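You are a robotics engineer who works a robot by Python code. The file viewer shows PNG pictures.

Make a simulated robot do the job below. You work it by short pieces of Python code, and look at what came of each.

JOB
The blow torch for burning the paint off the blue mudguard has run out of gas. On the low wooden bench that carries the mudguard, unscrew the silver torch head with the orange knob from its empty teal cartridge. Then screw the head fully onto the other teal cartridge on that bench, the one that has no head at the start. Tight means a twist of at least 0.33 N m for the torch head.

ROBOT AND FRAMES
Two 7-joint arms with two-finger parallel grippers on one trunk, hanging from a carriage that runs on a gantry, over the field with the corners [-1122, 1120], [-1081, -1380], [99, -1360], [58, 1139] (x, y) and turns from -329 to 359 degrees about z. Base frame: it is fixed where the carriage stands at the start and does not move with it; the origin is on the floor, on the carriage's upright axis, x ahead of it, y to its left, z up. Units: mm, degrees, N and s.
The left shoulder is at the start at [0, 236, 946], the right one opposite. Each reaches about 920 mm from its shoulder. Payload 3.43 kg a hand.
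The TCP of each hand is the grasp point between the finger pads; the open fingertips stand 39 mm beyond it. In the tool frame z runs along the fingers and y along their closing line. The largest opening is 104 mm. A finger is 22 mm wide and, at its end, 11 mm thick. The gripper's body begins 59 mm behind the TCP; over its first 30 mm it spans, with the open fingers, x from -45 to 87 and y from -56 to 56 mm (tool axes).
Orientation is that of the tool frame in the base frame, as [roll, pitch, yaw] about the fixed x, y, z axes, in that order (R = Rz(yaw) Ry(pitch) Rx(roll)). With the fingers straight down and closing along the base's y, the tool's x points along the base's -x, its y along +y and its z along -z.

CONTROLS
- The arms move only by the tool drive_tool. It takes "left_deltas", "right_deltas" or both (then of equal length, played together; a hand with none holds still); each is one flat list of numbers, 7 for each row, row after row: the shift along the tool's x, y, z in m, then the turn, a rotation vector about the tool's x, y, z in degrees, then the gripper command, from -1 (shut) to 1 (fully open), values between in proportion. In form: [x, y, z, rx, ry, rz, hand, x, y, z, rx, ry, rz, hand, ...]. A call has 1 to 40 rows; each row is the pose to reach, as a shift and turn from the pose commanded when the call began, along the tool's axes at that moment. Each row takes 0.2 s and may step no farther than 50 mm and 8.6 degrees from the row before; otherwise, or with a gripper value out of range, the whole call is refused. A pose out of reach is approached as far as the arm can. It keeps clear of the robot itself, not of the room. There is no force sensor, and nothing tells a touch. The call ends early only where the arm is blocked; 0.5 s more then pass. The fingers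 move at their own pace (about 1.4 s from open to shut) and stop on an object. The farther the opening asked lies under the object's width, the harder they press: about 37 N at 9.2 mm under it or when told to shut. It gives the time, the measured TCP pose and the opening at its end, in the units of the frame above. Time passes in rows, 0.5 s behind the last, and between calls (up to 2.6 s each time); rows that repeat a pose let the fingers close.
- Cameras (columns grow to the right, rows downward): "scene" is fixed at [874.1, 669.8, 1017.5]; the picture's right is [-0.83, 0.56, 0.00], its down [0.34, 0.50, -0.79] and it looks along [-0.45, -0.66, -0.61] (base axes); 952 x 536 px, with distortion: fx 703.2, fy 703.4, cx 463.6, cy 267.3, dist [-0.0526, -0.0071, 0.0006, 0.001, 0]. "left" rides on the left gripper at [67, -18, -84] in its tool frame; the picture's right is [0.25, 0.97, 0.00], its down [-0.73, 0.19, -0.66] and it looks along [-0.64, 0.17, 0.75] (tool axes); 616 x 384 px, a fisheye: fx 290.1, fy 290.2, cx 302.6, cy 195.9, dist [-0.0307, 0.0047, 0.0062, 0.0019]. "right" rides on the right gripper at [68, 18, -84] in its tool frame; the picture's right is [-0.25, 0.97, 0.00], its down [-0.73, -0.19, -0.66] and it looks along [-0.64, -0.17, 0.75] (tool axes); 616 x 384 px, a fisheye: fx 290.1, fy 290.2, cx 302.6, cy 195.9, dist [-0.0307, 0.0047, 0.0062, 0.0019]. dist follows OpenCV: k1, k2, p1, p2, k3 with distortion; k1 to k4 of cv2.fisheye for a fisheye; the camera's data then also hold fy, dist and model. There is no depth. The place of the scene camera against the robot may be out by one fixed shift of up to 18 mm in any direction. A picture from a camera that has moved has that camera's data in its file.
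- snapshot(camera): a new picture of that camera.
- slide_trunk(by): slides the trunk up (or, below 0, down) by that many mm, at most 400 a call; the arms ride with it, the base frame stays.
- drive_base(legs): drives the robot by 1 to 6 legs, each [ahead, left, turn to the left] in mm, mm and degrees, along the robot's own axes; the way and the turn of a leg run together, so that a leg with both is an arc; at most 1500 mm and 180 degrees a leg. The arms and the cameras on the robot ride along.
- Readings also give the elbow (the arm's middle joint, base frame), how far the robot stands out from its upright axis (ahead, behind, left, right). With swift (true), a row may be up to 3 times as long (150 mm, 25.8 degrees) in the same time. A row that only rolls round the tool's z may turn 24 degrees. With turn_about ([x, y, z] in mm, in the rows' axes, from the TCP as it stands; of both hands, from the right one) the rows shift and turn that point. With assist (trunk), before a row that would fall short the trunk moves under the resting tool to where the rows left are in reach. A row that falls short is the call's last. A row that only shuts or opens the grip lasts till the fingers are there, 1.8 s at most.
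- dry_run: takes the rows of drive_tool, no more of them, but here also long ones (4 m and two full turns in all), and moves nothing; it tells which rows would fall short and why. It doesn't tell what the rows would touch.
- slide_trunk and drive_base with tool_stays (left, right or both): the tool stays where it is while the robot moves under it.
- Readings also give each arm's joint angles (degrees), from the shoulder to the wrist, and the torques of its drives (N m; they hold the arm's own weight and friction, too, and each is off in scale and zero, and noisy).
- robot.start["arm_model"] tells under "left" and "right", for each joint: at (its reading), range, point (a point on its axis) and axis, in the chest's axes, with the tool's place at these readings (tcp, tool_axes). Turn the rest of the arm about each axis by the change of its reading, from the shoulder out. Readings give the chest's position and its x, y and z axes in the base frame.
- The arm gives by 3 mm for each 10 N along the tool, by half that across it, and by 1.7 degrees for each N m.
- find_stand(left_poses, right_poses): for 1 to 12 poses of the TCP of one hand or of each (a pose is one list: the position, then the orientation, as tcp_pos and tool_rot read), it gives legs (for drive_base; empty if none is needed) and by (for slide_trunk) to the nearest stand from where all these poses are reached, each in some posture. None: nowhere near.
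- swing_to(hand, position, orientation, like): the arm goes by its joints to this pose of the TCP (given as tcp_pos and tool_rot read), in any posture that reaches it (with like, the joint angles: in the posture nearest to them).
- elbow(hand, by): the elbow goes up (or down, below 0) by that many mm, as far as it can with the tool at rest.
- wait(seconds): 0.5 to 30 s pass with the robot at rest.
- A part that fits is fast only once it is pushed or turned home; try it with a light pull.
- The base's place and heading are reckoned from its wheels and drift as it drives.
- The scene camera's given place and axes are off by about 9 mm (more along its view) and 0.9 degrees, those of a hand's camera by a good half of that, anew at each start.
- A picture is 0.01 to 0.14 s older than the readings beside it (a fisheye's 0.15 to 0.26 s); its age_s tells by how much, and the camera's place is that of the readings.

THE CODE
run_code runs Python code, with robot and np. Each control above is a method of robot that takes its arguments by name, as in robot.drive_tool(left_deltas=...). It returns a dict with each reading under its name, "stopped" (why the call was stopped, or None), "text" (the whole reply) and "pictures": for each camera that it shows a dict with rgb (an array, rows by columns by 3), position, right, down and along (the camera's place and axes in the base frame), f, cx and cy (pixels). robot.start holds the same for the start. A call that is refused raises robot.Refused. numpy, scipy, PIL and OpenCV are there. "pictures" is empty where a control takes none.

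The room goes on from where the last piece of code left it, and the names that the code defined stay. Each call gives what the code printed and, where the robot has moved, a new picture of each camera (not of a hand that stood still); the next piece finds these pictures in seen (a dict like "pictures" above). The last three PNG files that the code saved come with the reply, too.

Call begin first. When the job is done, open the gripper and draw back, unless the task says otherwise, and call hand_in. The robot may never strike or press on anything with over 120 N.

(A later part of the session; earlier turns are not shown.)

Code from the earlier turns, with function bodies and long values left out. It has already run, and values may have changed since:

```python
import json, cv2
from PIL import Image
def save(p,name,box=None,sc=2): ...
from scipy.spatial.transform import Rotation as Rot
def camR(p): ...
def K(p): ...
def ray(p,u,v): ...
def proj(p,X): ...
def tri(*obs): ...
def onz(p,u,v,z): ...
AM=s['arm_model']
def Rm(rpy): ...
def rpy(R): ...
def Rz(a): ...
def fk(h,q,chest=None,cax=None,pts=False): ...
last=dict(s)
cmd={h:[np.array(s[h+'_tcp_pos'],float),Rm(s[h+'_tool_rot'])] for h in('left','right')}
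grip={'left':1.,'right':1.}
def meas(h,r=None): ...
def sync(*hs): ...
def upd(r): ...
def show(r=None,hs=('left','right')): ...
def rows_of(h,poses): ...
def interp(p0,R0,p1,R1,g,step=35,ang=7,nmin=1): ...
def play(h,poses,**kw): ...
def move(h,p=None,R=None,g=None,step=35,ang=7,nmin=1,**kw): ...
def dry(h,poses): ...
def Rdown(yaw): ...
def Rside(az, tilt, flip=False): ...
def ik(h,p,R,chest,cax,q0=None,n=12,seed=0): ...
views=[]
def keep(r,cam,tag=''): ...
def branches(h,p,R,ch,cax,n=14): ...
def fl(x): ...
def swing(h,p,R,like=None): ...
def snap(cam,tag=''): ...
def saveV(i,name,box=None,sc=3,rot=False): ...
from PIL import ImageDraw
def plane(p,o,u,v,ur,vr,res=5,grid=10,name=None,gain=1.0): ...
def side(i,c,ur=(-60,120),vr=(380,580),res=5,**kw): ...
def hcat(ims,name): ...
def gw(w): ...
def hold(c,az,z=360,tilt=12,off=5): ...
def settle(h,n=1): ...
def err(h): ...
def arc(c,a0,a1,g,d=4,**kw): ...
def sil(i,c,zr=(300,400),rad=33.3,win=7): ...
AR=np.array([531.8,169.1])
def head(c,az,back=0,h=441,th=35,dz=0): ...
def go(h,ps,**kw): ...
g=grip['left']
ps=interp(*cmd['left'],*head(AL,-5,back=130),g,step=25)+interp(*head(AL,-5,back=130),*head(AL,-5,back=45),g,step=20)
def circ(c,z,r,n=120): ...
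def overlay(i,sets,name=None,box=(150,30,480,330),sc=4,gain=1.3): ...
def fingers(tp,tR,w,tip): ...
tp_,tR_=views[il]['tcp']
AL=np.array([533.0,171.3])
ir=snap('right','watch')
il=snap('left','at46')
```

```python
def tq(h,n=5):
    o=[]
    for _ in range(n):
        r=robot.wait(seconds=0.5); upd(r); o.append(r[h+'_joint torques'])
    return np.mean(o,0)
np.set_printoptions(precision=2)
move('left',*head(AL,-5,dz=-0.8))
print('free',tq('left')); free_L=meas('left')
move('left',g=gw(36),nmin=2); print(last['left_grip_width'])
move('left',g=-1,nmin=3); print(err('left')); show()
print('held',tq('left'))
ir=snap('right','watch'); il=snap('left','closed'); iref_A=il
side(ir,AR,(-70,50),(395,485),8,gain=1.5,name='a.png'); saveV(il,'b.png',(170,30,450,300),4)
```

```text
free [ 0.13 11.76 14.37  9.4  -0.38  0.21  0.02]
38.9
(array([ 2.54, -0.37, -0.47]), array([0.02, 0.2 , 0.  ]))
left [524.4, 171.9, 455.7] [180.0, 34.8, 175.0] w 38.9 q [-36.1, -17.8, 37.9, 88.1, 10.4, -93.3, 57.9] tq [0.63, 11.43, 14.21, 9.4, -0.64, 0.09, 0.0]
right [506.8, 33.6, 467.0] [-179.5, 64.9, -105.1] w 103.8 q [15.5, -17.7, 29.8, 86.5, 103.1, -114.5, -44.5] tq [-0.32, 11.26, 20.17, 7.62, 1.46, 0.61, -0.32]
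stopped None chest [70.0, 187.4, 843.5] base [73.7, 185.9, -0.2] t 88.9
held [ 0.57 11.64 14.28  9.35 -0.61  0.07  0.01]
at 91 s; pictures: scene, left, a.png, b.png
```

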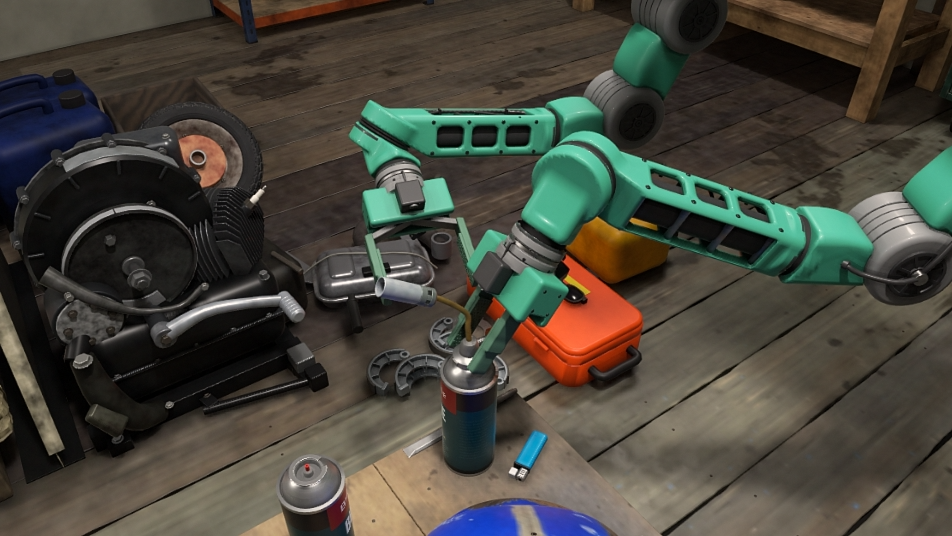

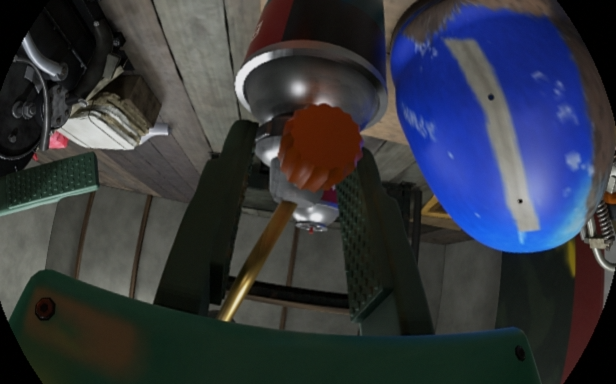

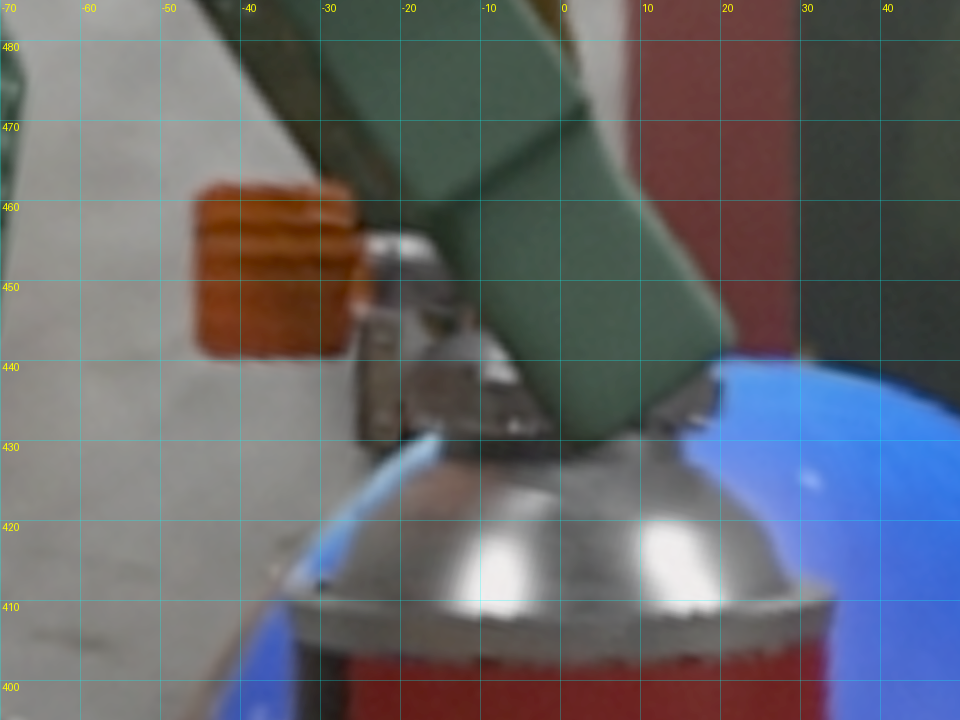

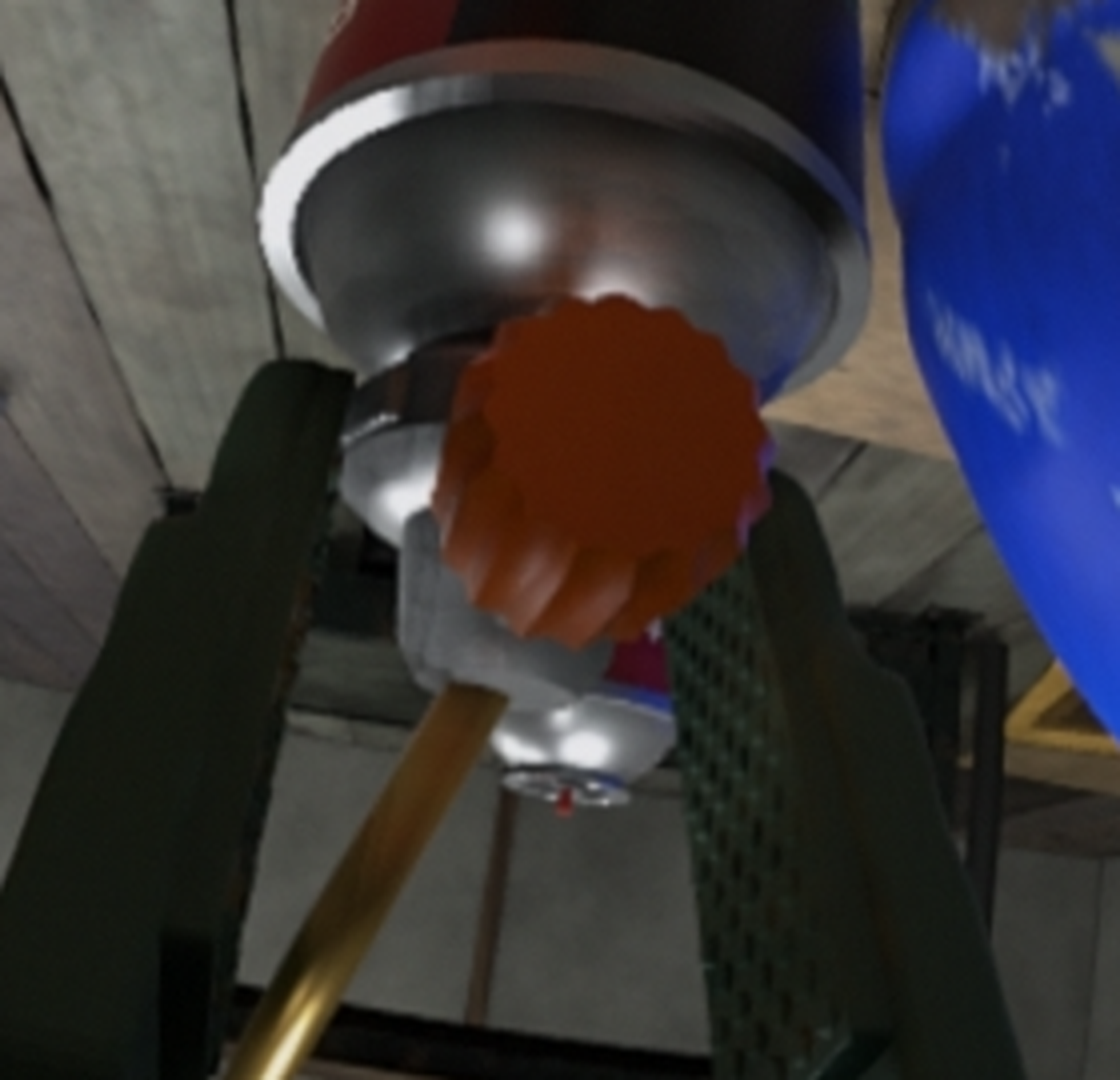

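```python
def jac(h,q,pt):
    ch=np.array(last['chest position']); C=np.array(last['chest axes']).T
    m=AM[h]; R=np.eye(3); t=np.zeros(3); J=[]
    for i in range(7):
        a=np.array(m['axis'][i]); a=a/np.linalg.norm(a); p=np.array(m['point'][i])
        pw=C@(R@p+t)+ch; aw=C@R@a
        J.append(np.r_[np.cross(aw,(np.array(pt)-pw)/1000),aw])
        Ri=Rot.from_rotvec(a*np.radians(q[i]-m['at'][i])).as_matrix(); t=R@(p-Ri@p)+t; R=R@Ri
    return np.array(J)
SIG=np.array([.12,.15,.12,.1,.05,.05,.02])
def wrench(h,t,t0,pt):
    J=jac(h,last[h+'_joint angles'],pt)
    return np.linalg.lstsq(J/SIG[:,None],-(np.array(t)-t0)/SIG,rcond=None)[0]
T0L=np.array([0.13,11.76,14.37,9.4,-0.38,0.21,0.02])
PA=[AL[0],AL[1],435]
print(wrench('left',[0.57,11.64,14.28,9.35,-0.61,0.07,0.01],T0L,PA))
sync('right')
p,Rr=hold(AR,80,off=140)
ps=interp(*cmd['right'],p+[0,0,40],Rr,1)+interp(p+[0,0,40],Rr,p,Rr,1)+interp(p,Rr,*hold(AR,80,off=60),1,step=20)
print(dry('right',ps+interp(*hold(AR,80,off=60),*hold(AR,80),1)+arc(AR,80,100,1,d=8)+arc(AR,100,40,1,d=8)))
go('right',ps); print(settle('right')); show()
print(wrench('left',tq('left',3),T0L,PA))
```

```text
[-0.27 -0.76  0.08 -0.04  0.04 -0.02]
every row is in reach
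(array([ 1.39,  1.3 , -1.17]), array([ 0.3 , -0.01, -0.1 ]))
left [524.0, 172.1, 455.7] [179.9, 34.9, 175.0] w 38.9 q [-36.1, -17.9, 37.9, 88.2, 10.2, -93.1, 57.9] tq [0.5, 11.31, 13.9, 9.38, -0.61, 0.01, 0.01]
right [523.0, 112.6, 371.3] [179.8, 78.3, -100.3] w 103.8 q [6.5, -5.1, 17.5, 65.3, 110.7, -101.1, -70.0] tq [0.28, 13.27, 19.23, 6.98, 1.61, 0.16, -0.36]
stopped None chest [69.9, 187.4, 843.5] base [73.7, 185.9, -0.2] t 94.6
[-0.12 -0.93  0.34 -0.01  0.09  0.  ]
at 96 s; pictures: scene, right
```

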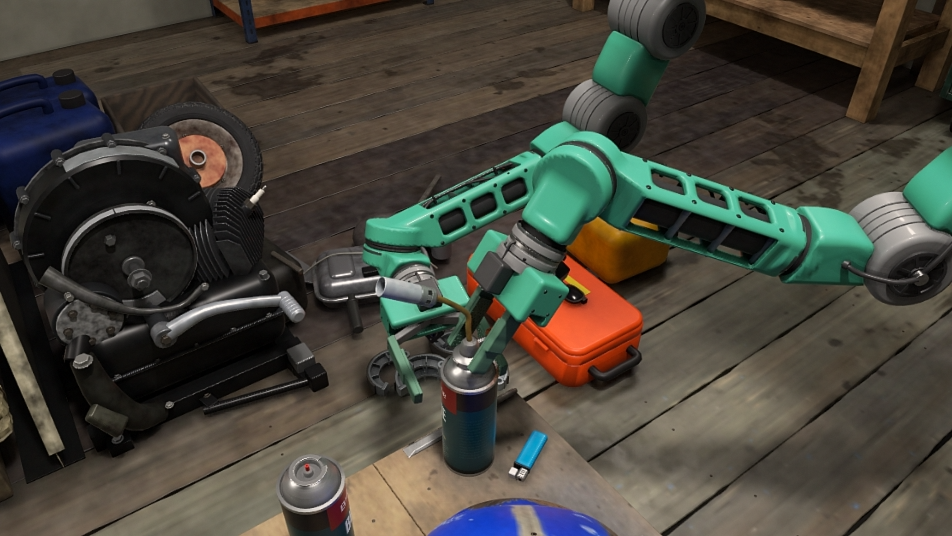

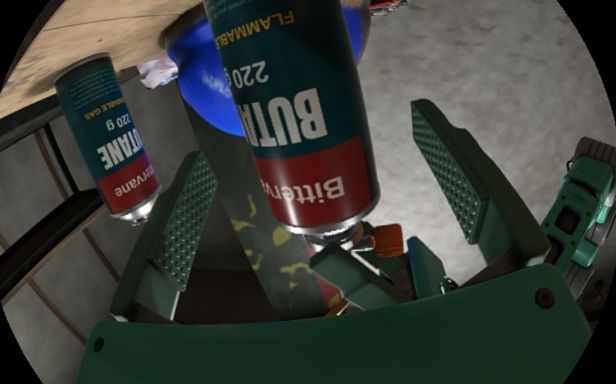

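```python
move('right',*hold(AR,80),step=15)
play('right',arc(AR,80,98,1)); print(err('right'))
i=snap('right','A98'); print(sil(i,AR,win=4)); iA_label=i
print(wrench('left',tq('left',3),T0L,PA)); show()
side(i,AR,(-48,48),(300,440),5,gain=1.6,name='a.png')
```

```text
(array([ 1.82,  0.94, -1.84]), array([ 0.33, -0.16,  0.02]))
(array([532.54, 169.26]), array([4.27, 1.18]), array([-34.35,  35.99]))
[-0.02 -1.06  0.47  0.05  0.21  0.05]
left [523.2, 172.7, 456.8] [179.9, 34.9, 175.0] w 38.9 q [-36.1, -17.9, 37.9, 88.2, 10.2, -93.1, 57.8] tq [0.63, 11.56, 14.05, 9.3, -0.59, 0.06, -0.01]
right [534.5, 165.2, 359.4] [-178.8, 78.4, -80.7] w 103.8 q [-0.5, 14.9, 11.4, 45.2, 114.1, -114.0, -72.3] tq [-0.2, 18.07, 20.87, 6.55, 1.52, 0.22, -0.32]
stopped None chest [70.0, 187.4, 843.5] base [73.7, 185.9, -0.2] t 100.3
at 100 s; pictures: scene, right, a.png
```

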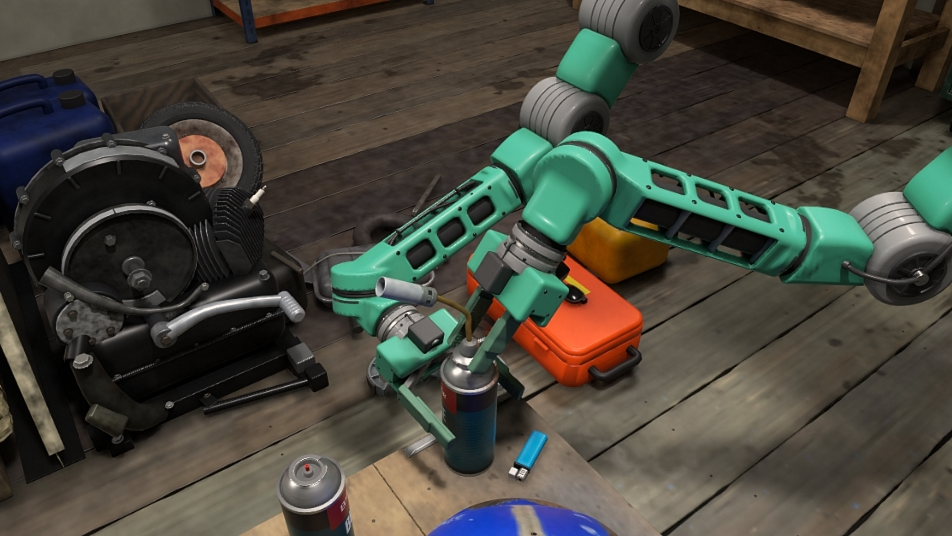

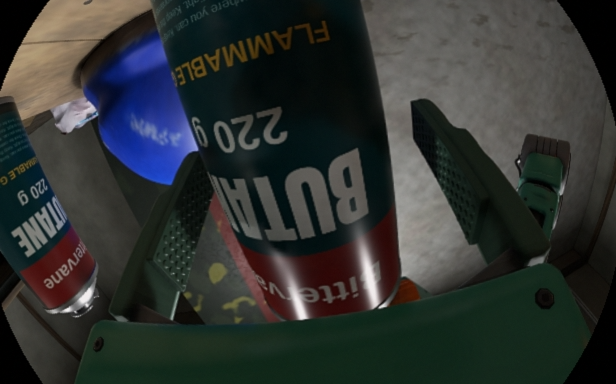

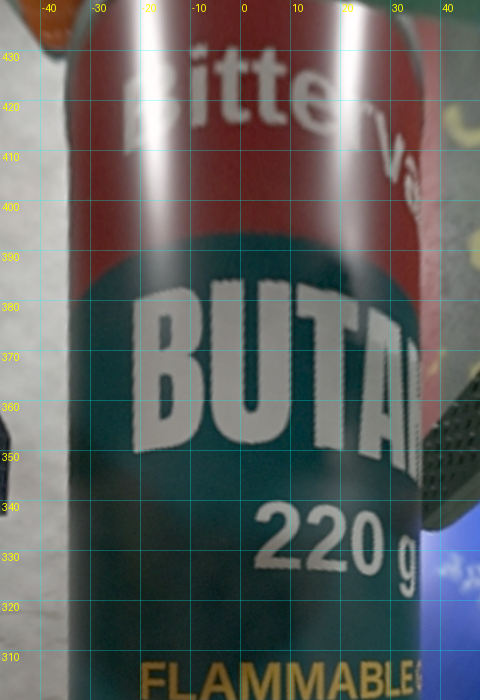

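```python
CR=AR+[-1.0,-0.5]
move('right',*hold(CR,98),g=gw(76),nmin=3); T0R=tq('right',4); print(err('right'))
i=snap('right','A98'); print(sil(i,AR,win=4))
move('right',g=gw(64),nmin=3); print(last['right_grip_width'],wrench('left',tq('left',3),T0L,PA))
move('right',g=-1,nmin=3); print(last['right_grip_width'],wrench('left',tq('left',3),T0L,PA),wrench('right',tq('right',3),T0R,[AR[0],AR[1],360]))
i=snap('right','A98c'); print(sil(i,AR,win=4)); show()
```

```text
(array([ 0.12,  0.14, -0.74]), array([ 0.43, -0.18,  0.13]))
(array([532.08, 169.35]), array([ 5.33, -1.24]), array([-34.81,  35.42]))
68.1 [-1.93 -1.54  0.64 -0.    0.15 -0.  ]
68.1 [-3.04 -0.78  1.09 -0.22  0.25 -0.23] [ 4.72  1.53 -2.22  0.13  0.15  0.23]
(array([529.64, 168.37]), array([4.34, 1.57]), array([-37.92,  33.1 ]))
left [524.0, 173.2, 456.0] [180.0, 34.8, 175.0] w 38.9 q [-36.1, -18.0, 38.0, 88.3, 10.5, -93.3, 57.8] tq [1.64, 11.91, 14.24, 9.23, -1.09, 0.15, 0.0]
right [531.8, 164.3, 360.5] [179.8, 78.3, -82.1] w 68.1 q [-0.4, 14.6, 11.5, 45.5, 114.2, -114.1, -71.8] tq [-0.24, 17.2, 20.14, 6.4, 1.55, -0.47, -0.4]
stopped None chest [70.1, 187.6, 843.5] base [73.7, 185.9, -0.2] t 111.1
at 111 s; pictures: scene, right
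```

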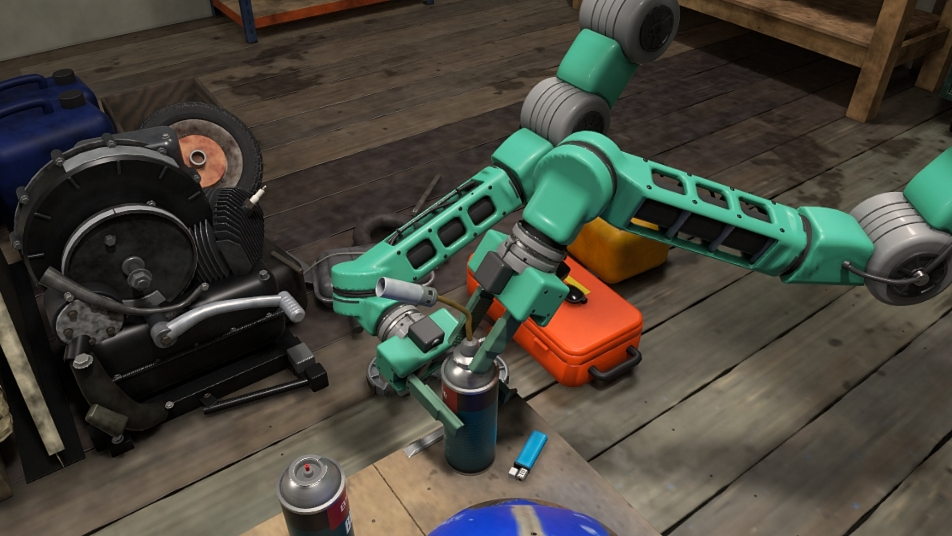

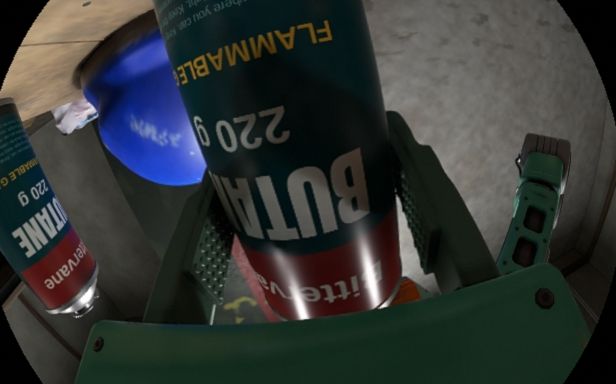

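```python
CR=np.array([533.0,168.8])
move('right',*hold(CR,98),nmin=2); print(wrench('left',tq('left',3),T0L,PA))
def lw(pt=None): return wrench('left',last['left_joint torques'],T0L,pt if pt is not None else PA)
def azof(h):
    z=meas(h)[1][:,2]; return np.degrees(np.arctan2(z[1],z[0]))
az=98
for a in (96.5,95,93.5,92,90,87,84,80):
    play('right',arc(CR,az,a,-1)); az=a
    w=lw(); print(a,'azR %.1f azL %.1f'%(azof('right'),azof('left')),w,'j7',last['left_joint torques'][6],last['left_grip_width'])
    if abs(w[5])>1.2 or np.linalg.norm(w[:3])>15: break
il=snap('left'); saveV(il,'b.png',(170,30,450,300),3)
```

```text
[ 0.58 -1.14  0.97  0.1   0.23  0.05]
96.5 azR 97.2 azL -5.1 [ 0.05  2.61  2.37 -0.35  0.06 -0.6 ] j7 0.32 38.9
95 azR 95.8 azL -5.4 [ 3.96 -0.69  2.72  0.27  0.61 -0.2 ] j7 0.3 38.9
93.5 azR 94.0 azL -5.5 [ 3.43  0.08  3.77  0.19  0.48 -0.22] j7 0.28 38.9
92 azR 92.5 azL -5.5 [ 3.94  0.1   3.55  0.17  0.59 -0.27] j7 0.3 38.9
90 azR 90.4 azL -5.5 [ 4.11 -0.32  3.24  0.23  0.5  -0.22] j7 0.3 38.9
87 azR 87.2 azL -5.2 [ 2.04  0.68  3.58 -0.06  0.51 -0.38] j7 0.27 38.9
84 azR 84.5 azL -5.0 [ 1.79  0.24  3.17  0.1  -0.23 -0.2 ] j7 0.25 38.9
80 azR 80.1 azL -4.7 [ 5.01  0.31  3.53  0.24  0.72 -0.11] j7 0.21 38.9
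at 119 s; pictures: scene, right, b.png
```

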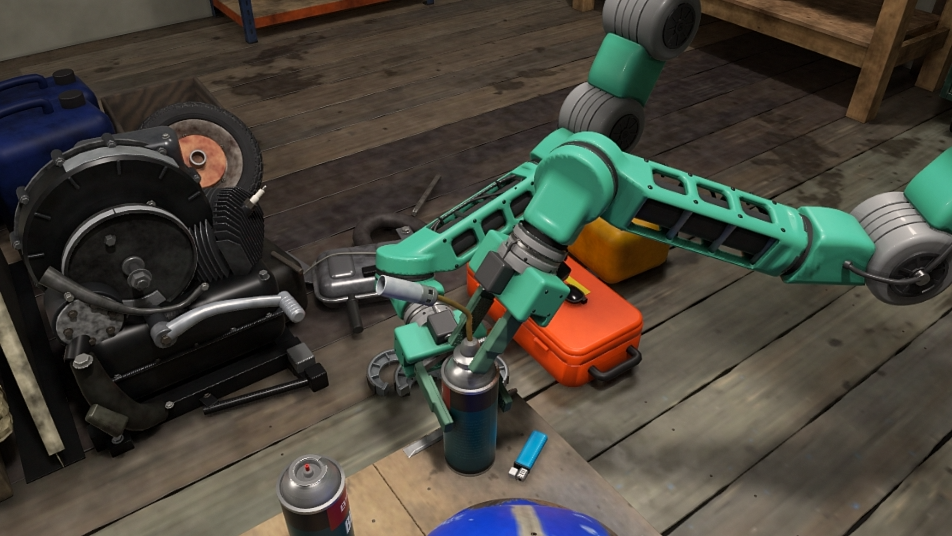

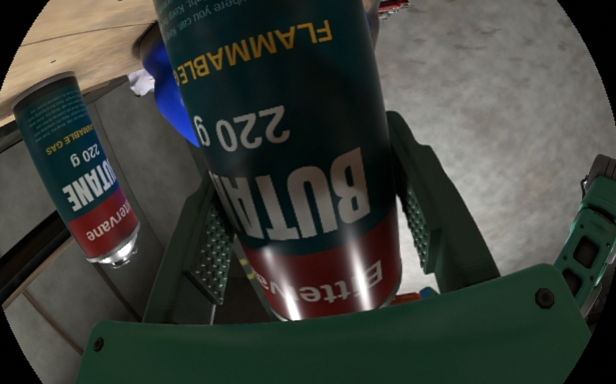

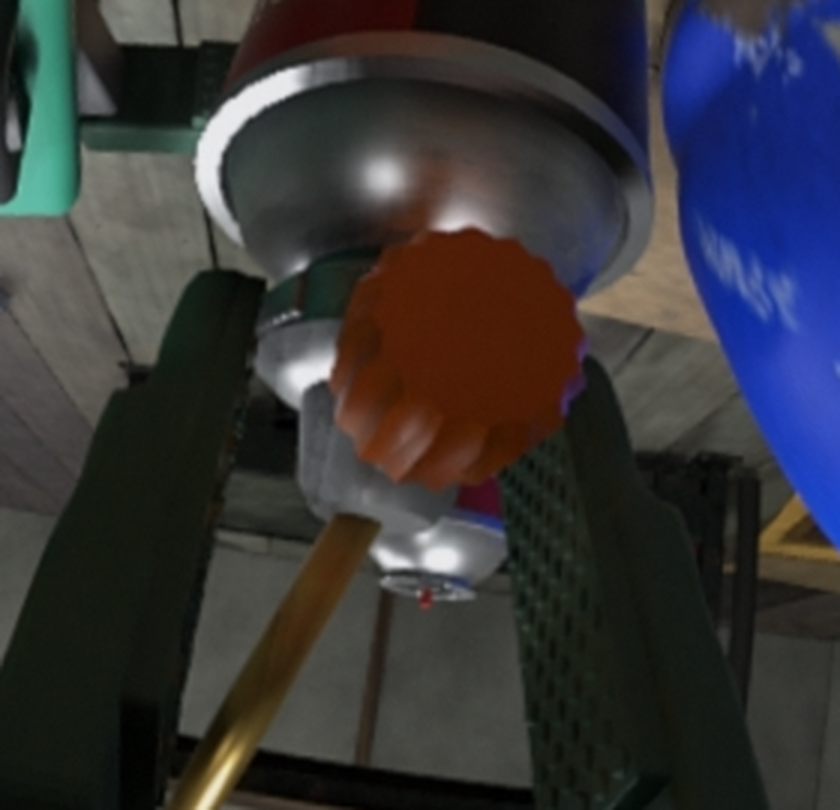

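```python
for a in (74,68,62,56,50,44):
    play('right',arc(CR,az,a,-1,d=3)); az=a
    w=lw(); print(a,'azR %.1f azL %.1f'%(azof('right'),azof('left')),w,'j7',last['left_joint torques'][6],last['left_tcp_pos'],err('right')[0],last['chest position'][2])
    if abs(w[5])>1.2 or np.linalg.norm(w[:3])>15: break
turnA=98-az
print(wrench('left',tq('left',4),T0L,PA))
il=snap('left'); saveV(il,'b.png',(170,30,450,300),3)
```

```text
74 azR 74.0 azL -4.8 [ 1.46  2.57  2.56 -0.45 -0.3  -0.53] j7 0.21 [523.9, 172.3, 455.4] [-0.45  1.6  -0.94] 842.3
68 azR 67.9 azL -4.8 [ 2.43  0.36  2.94 -0.13 -0.42 -0.22] j7 0.15 [524.5, 173.2, 456.3] [ 0.23  1.63 -1.84] 843.1
62 azR 62.0 azL -4.7 [ 6.09 -0.63  2.87  0.23  0.53  0.04] j7 0.09 [524.4, 173.6, 455.9] [ 0.4   1.92 -0.14] 843.1
56 azR 56.0 azL -4.8 [ 5.66 -1.88  3.26  0.31  0.71  0.09] j7 0.07 [524.0, 173.4, 456.7] [-1.27  1.25 -1.74] 842.8
50 azR 50.0 azL -4.9 [ 5.36 -1.57  2.95  0.27  0.79  0.07] j7 0.07 [524.0, 173.6, 456.9] [-0.76  0.85 -0.34] 842.8
44 azR 43.8 azL -5.0 [ 4.36 -2.44  3.26  0.22  0.52  0.05] j7 0.07 [524.1, 172.4, 457.4] [-0.08 -0.    0.16] 843.1
[ 3.77 -2.48  2.46  0.16  0.03  0.05]
at 126 s; pictures: scene, right, b.png
```

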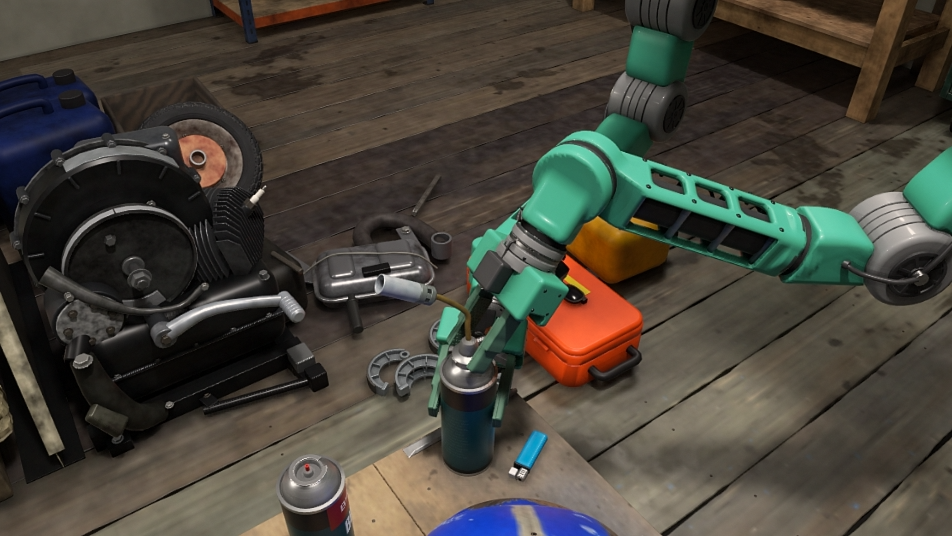

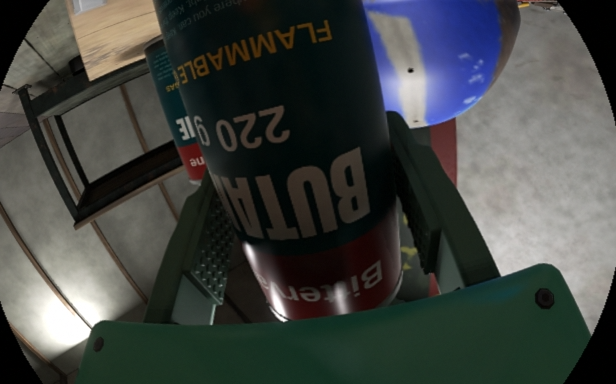

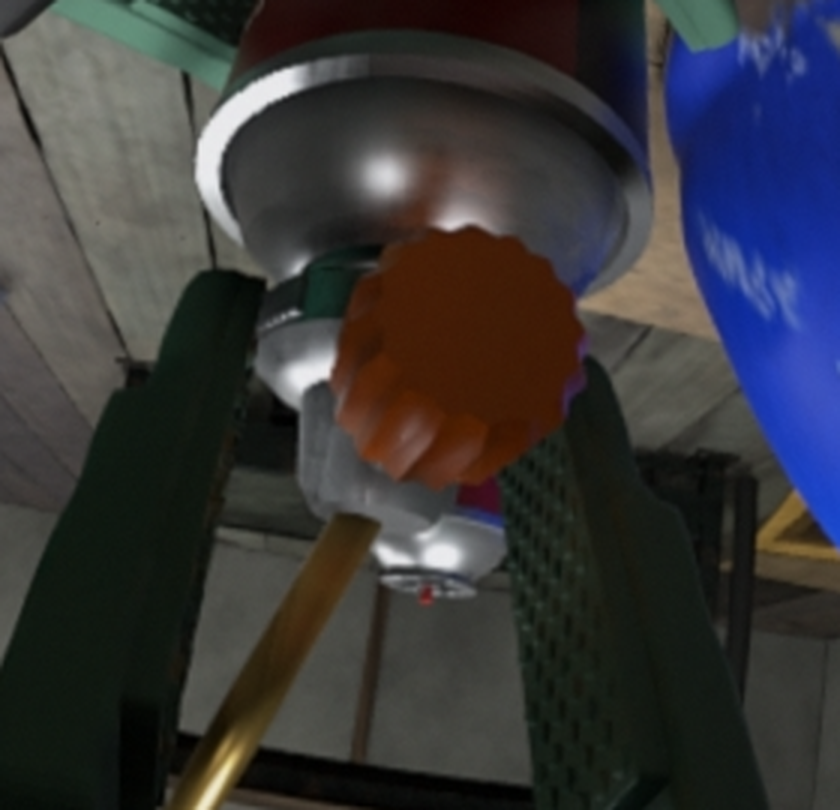

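```python
def rimshift(i,ref):
    # pixel shift of the can's rim (near side) in the left picture against a reference
    def prof(k):
        im=cv2.cvtColor(views[k]['rgb'],cv2.COLOR_RGB2GRAY).astype('f'); return cv2.resize(im,None,fx=4,fy=4,interpolation=cv2.INTER_CUBIC)
    a,b=prof(ref),prof(i)
    T=a[44*4:100*4,232*4:392*4]; Sx=b[24*4:120*4,212*4:412*4]
    m=cv2.matchTemplate(Sx,T,cv2.TM_CCOEFF_NORMED); y,x=np.unravel_index(m.argmax(),m.shape)
    return x/4-20,y/4-20,round(float(m.max()),2)
def stroke(C,a0,a1,azn,wopen=86,d=4,**kw):
    # open at azn, swing to a0, close, turn to a1
    p,Rr=hold(C,azn,**kw)
    r=play('right',[(p,Rr,gw(wopen))]*2); 
    if r['stopped']: return r
    r=play('right',arc(C,azn,a0,gw(wopen),d=6,**kw)+[(*hold(C,a0,**kw),gw(wopen))]*2)
    if r['stopped']: return r
    r=play('right',[(*hold(C,a0,**kw),-1)]*3)
    if r['stopped']: return r
    w0=lw()
    r=play('right',arc(C,a0,a1,-1,d=d,**kw)+[(*hold(C,a1,**kw),-1)])
    print('  closed',w0[:3],'| end',lw()[:3],'j7',last['left_joint torques'][6],'wR',last['right_grip_width'],'wL',last['left_grip_width'],'chest',last['chest position'][2])
    return r
CR=np.array([532.2,169.0])
for k in range(2):
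    r=stroke(CR,98,44,az); az=44; turnA+=54
    il=snap('left'); print(turnA,rimshift(il,iref_A),last['left_tcp_pos'])
    if r['stopped']: break
saveV(il,'b.png',(170,30,450,300),3)
```

```text
closed [-2.8  -0.86  2.59] | end [ 0.34 -1.61  2.15] j7 0.07 wR 68.1 wL 38.9 chest 843.1
108 (np.float64(-0.5), np.float64(-0.75), 0.97) [523.6, 171.6, 455.7]
  closed [-0.54 -3.22  2.3 ] | end [ 1.34 -2.67  2.56] j7 0.02 wR 68.2 wL 38.9 chest 843.1
162 (np.float64(-0.25), np.float64(0.0), 0.97) [523.6, 173.1, 455.7]
at 144 s; pictures: scene, b.png
```

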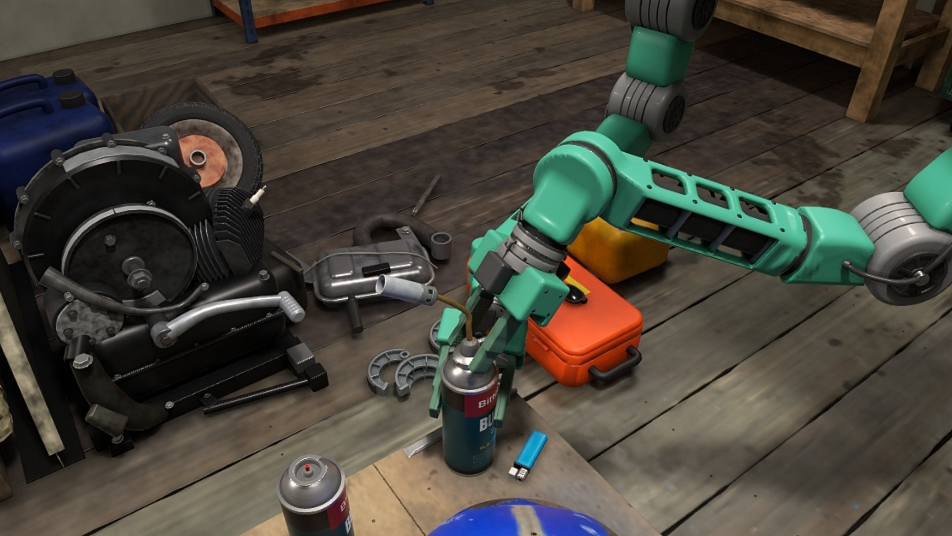

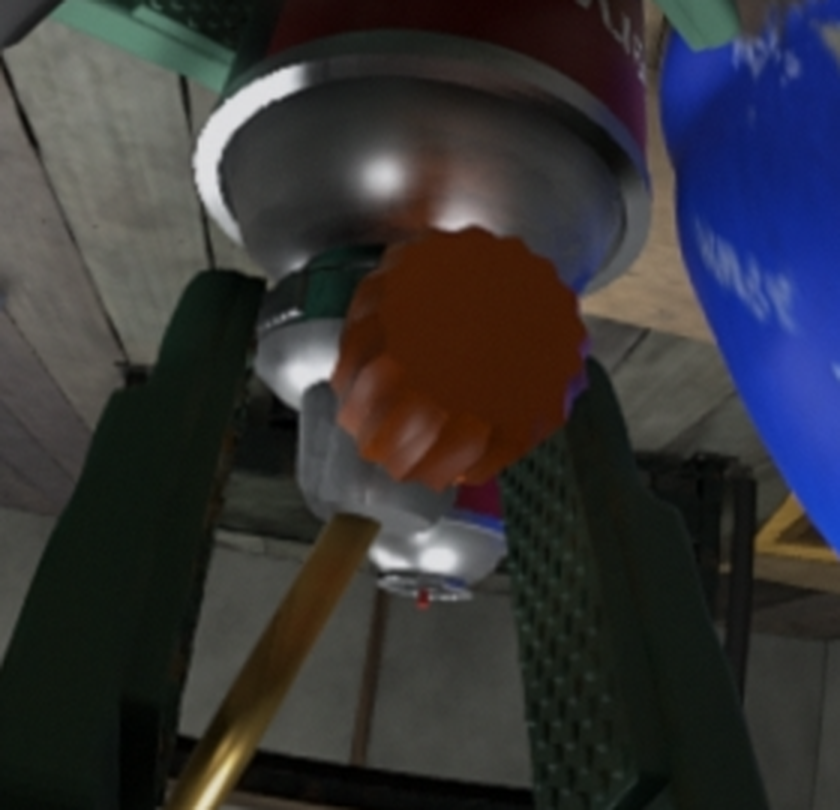

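```python
pL0=cmd['left'][0].copy()
def pulltest(p0,dzs=(1,2,3,4),lim=-6,ref=None):
    for dz in dzs:
        move('left',p0+[0,0,dz]); w=wrench('left',tq('left',2),T0L,PA); il=snap('left')
        print(' dz',dz,w[:3],rimshift(il,ref if ref is not None else iref_A),last['left_tcp_pos'],last['right_tcp_pos'][2])
        if w[2]<lim: return False
    return True
free=pulltest(pL0,(1,2,3,4,5))
print(free)
saveV(len(views)-1,'b.png',(170,30,450,300),3)
```

```text
dz 1 [ 1.42 -1.13  1.4 ] (np.float64(-0.5), np.float64(0.0), 0.97) [523.8, 172.9, 455.8] 359.1
 dz 2 [ 0.51 -0.83 -0.93] (np.float64(-0.5), np.float64(-0.5), 0.97) [523.8, 172.7, 456.2] 358.9
 dz 3 [ 2.09 -1.92 -1.02] (np.float64(0.25), np.float64(-2.5), 0.97) [523.0, 172.6, 457.5] 359.1
 dz 4 [-0.41  0.29 -0.77] (np.float64(0.0), np.float64(-3.75), 0.95) [524.5, 172.7, 460.4] 360.3
 dz 5 [ 0.02 -0.2  -0.69] (np.float64(0.25), np.float64(-4.5), 0.94) [520.9, 173.0, 460.6] 360.3
True
at 151 s; pictures: scene, left, b.png
```

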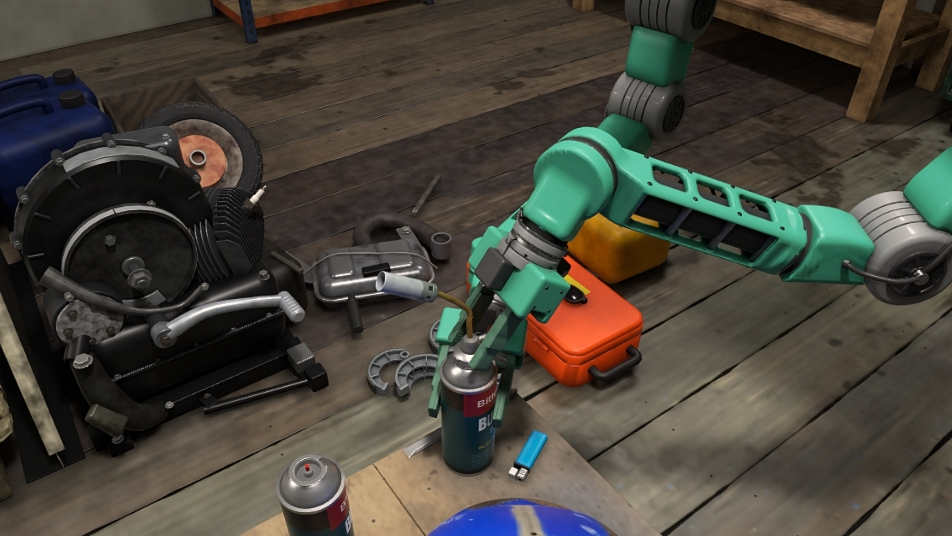

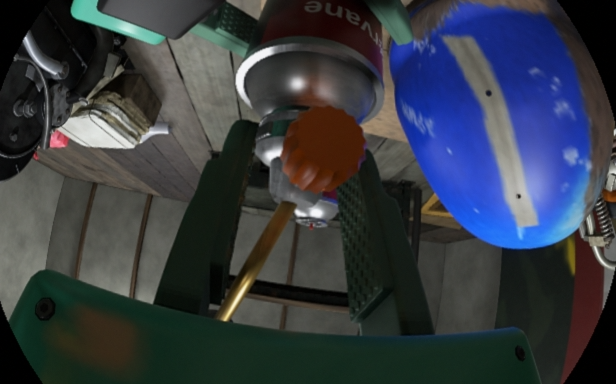

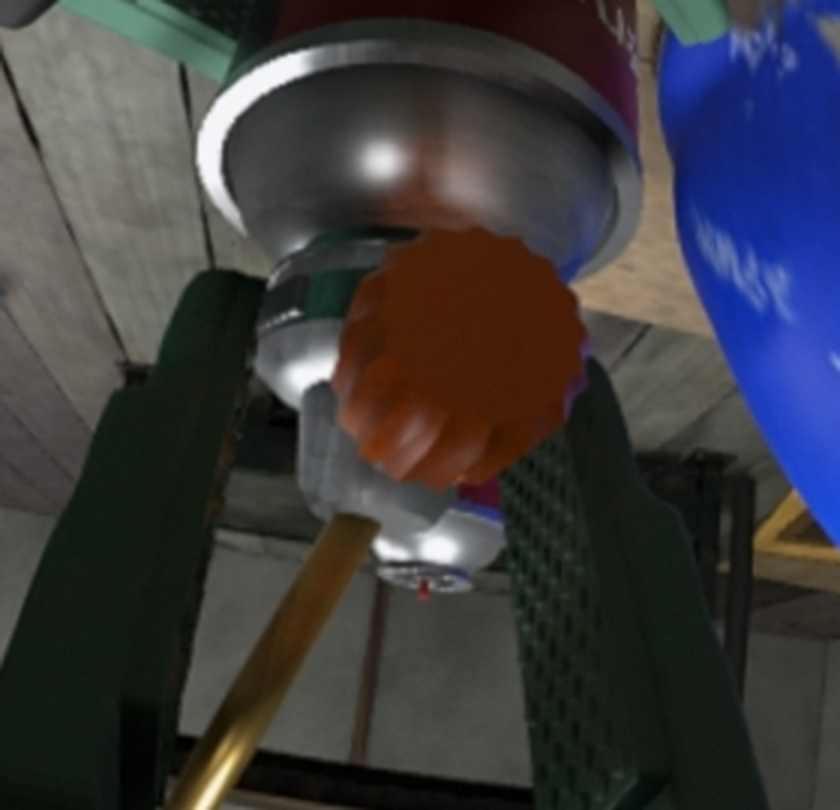

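```python
refs={5:len(views)-1}
for dz in (8,11,15,20,30):
    move('left',pL0+[0,0,dz]); w=wrench('left',tq('left',2),T0L,PA); refs[dz]=snap('left','ref%d'%dz)
    print(dz,w[:3],last['left_tcp_pos'],last['left_tool_rot'],last['left_grip_width'])
ims=[Image.fromarray(views[refs[d]]['rgb']).crop((210,0,410,200)).resize((480,480),Image.LANCZOS) for d in (11,20,30)]
hcat(ims,'a.png')
```

```text
8 [-0.25 -0.   -0.8 ] [521.9, 172.9, 463.9] [179.9, 34.9, 174.9] 38.9
11 [-0.35  0.23 -0.67] [521.1, 173.5, 466.0] [179.9, 34.9, 174.9] 38.9
15 [-0.57  0.11 -0.67] [522.6, 173.1, 473.2] [179.9, 34.9, 174.9] 38.9
20 [-0.63  0.33 -0.75] [522.3, 174.0, 476.0] [179.9, 34.9, 174.9] 38.9
30 [ 0.38  0.12 -0.63] [521.2, 172.4, 486.3] [179.9, 34.9, 174.9] 38.9
at 159 s; pictures: scene, left, a.png
```

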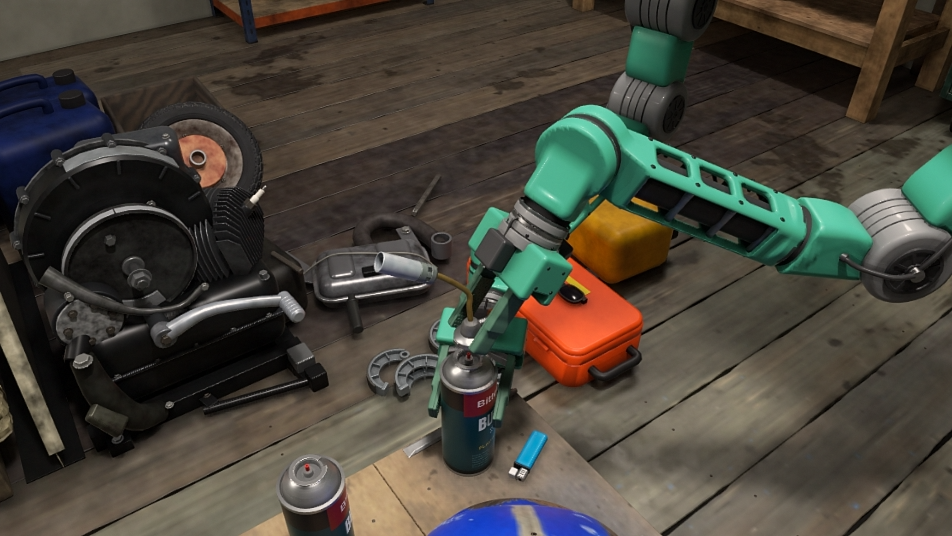

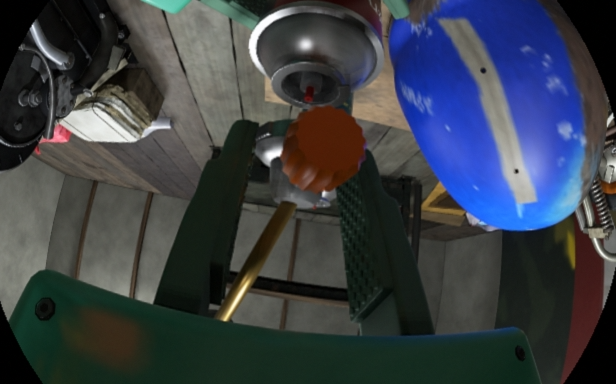

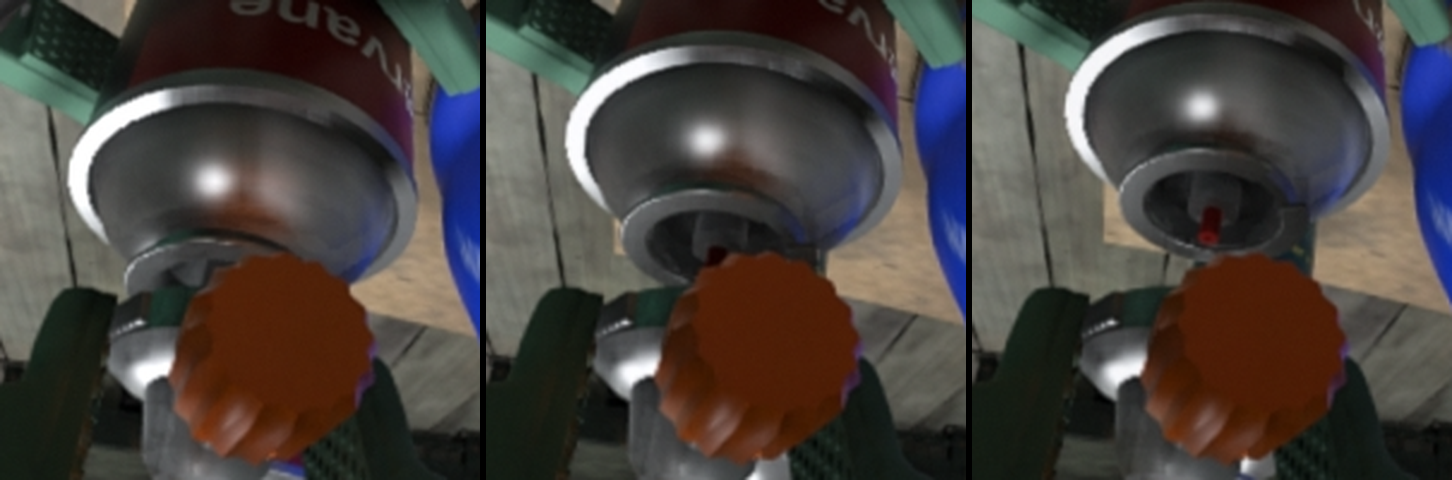

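```python
move('left',pL0+[-15,0,80],step=20)
def stroke2(C,a0,a1,azn,wopen=86,**kw):
    r=play('right',[(*hold(C,azn,**kw),gw(wopen))]*2+arc(C,azn,a0,gw(wopen),d=6,**kw)+[(*hold(C,a0,**kw),gw(wopen))]*2)
    if r['stopped']: return r
    r=play('right',[(*hold(C,a0,**kw),gw(62))]*3)
    if r['stopped']: return r
    return play('right',arc(C,a0,a1,gw(62),d=4,**kw)+[(*hold(C,a1,**kw),gw(62))])
play('right',arc(CR,44,98,-1)+[(*hold(CR,98),-1)])
for k in range(2):
    r=stroke2(CR,44,98,98)
    if r['stopped']: break
az=98
move('right',g=gw(80),nmin=2); move('right',g=1,nmin=2)
i=snap('right','Aback'); print(sil(i,AR,win=4)); show()
hcat([side(k,AR,(-48,48),(300,440),4,gain=1.6) for k in (iA_label,i)],'a.png')
```

```text
(array([531.3 , 170.66]), array([4.8 , 1.34]), array([-35.28,  34.09]))
left [506.1, 175.2, 535.7] [179.9, 34.9, 174.9] w 38.9 q [-37.5, -19.8, 45.6, 93.1, 16.3, -107.5, 62.2] tq [0.19, 11.86, 14.98, 9.34, -0.42, 0.23, 0.02]
right [533.3, 166.1, 360.2] [-178.5, 78.3, -80.5] w 104.0 q [-0.5, 14.9, 10.8, 46.1, 114.1, -114.0, -72.0] tq [-0.19, 18.06, 20.77, 6.63, 1.53, 0.22, -0.3]
stopped None chest [70.6, 187.7, 843.1] base [73.7, 185.9, -0.2] t 183.7
at 184 s; pictures: scene, right, left, a.png
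```

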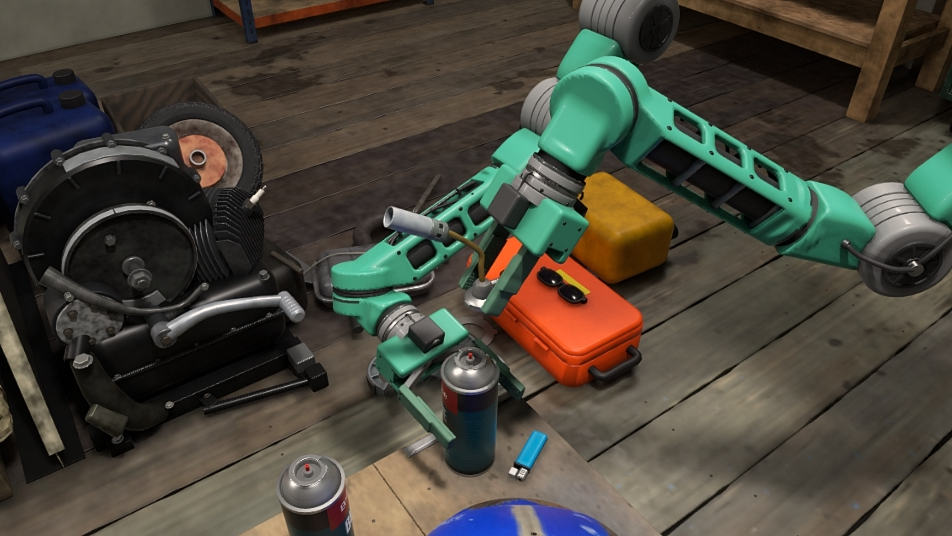

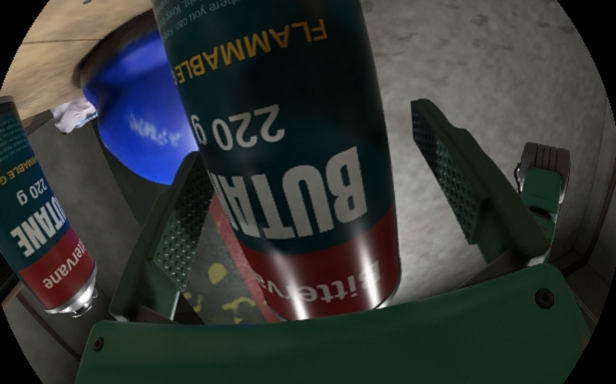

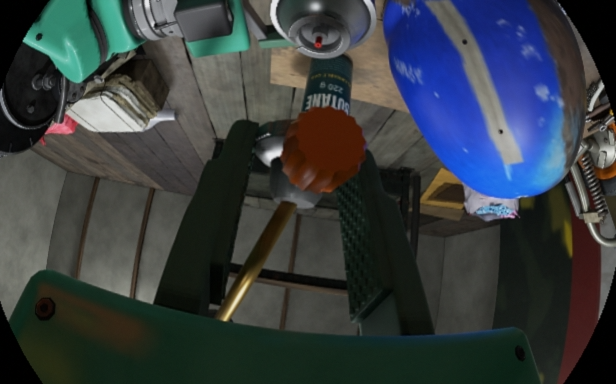

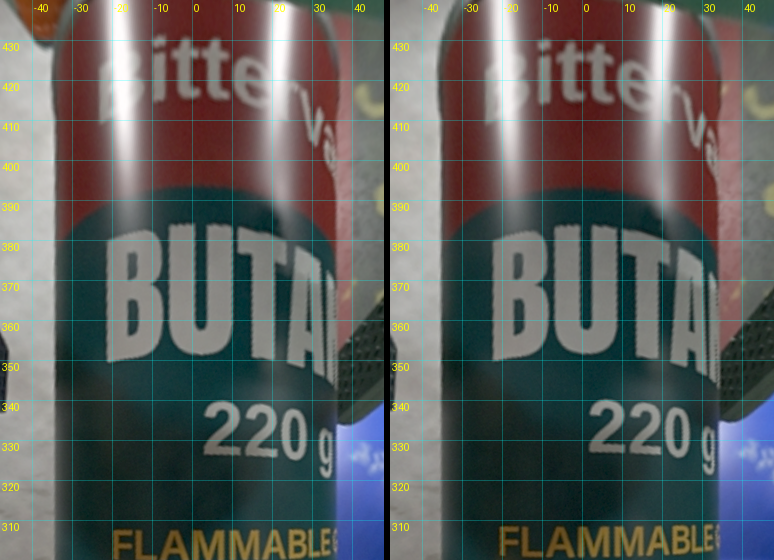

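```python
move('right',*hold(CR,98,off=130),step=20)
move('right',[590,20,460],Rside(55,25,True)); iB1=snap('right','B')
move('left',[560,230,570]); iB2=snap('left','B')
B0=np.array([753.,207.])
side(iB1,B0,(-60,60),(380,460),6,gain=1.5,name='a.png')
plane(iB2,[753,207,410],[1,0,0],[0,1,0],(-60,60),(-60,60),6,name='b.png')
def margin(bx,by,hd,B,azs=(42,80),zc=826,zh=362,tilt=12):
    sl=np.array([bx,by,zc])+Rz(hd)@[0,236,0]; sr=np.array([bx,by,zc])+Rz(hd)@[0,-236,0]
    azl=np.degrees(np.arctan2(B[1]-sl[1],B[0]-sl[0])); p,Rr=head(B,azl)
    dl=np.linalg.norm(p-214.5*Rr[:,2]-sl)
    dr=[np.linalg.norm((lambda p,Rr:p-214.5*Rr[:,2])(*hold(B,a,z=zh,tilt=tilt))-sr) for a in azs]
    return round(azl,1),round(dl),np.round(dr)
for by in (60,100,140,186):
    for hd in (10,15,20,25):
        print(by,hd,margin(73,by,hd,B0,azs=(42,65,75,85)))
```

```text
60 10 (np.float64(-6.8), 623, array([679., 714., 738., 766.]))
60 15 (np.float64(-6.2), 641, array([663., 698., 721., 749.]))
60 20 (np.float64(-5.6), 659, array([647., 681., 705., 732.]))
60 25 (np.float64(-4.9), 677, array([632., 665., 688., 716.]))
100 10 (np.float64(-9.9), 628, array([666., 705., 730., 759.]))
100 15 (np.float64(-9.3), 646, array([650., 688., 713., 742.]))
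100 20 (np.float64(-8.6), 664, array([635., 672., 697., 725.]))
100 25 (np.float64(-7.8), 681, array([619., 656., 681., 708.]))
140 10 (np.float64(-12.9), 636, array([655., 698., 724., 753.]))
140 15 (np.float64(-12.3), 653, array([639., 681., 707., 736.]))
140 20 (np.float64(-11.5), 671, array([624., 665., 691., 720.]))
140 25 (np.float64(-10.7), 687, array([609., 650., 675., 703.]))
186 10 (np.float64(-16.3), 647, array([646., 692., 719., 749.]))
186 15 (np.float64(-15.6), 664, array([630., 676., 703., 732.]))
186 20 (np.float64(-14.8), 681, array([615., 660., 687., 716.]))
186 25 (np.float64(-13.9), 696, array([600., 645., 672., 701.]))
at 189 s; pictures: scene, right, left, a.png, b.png
```

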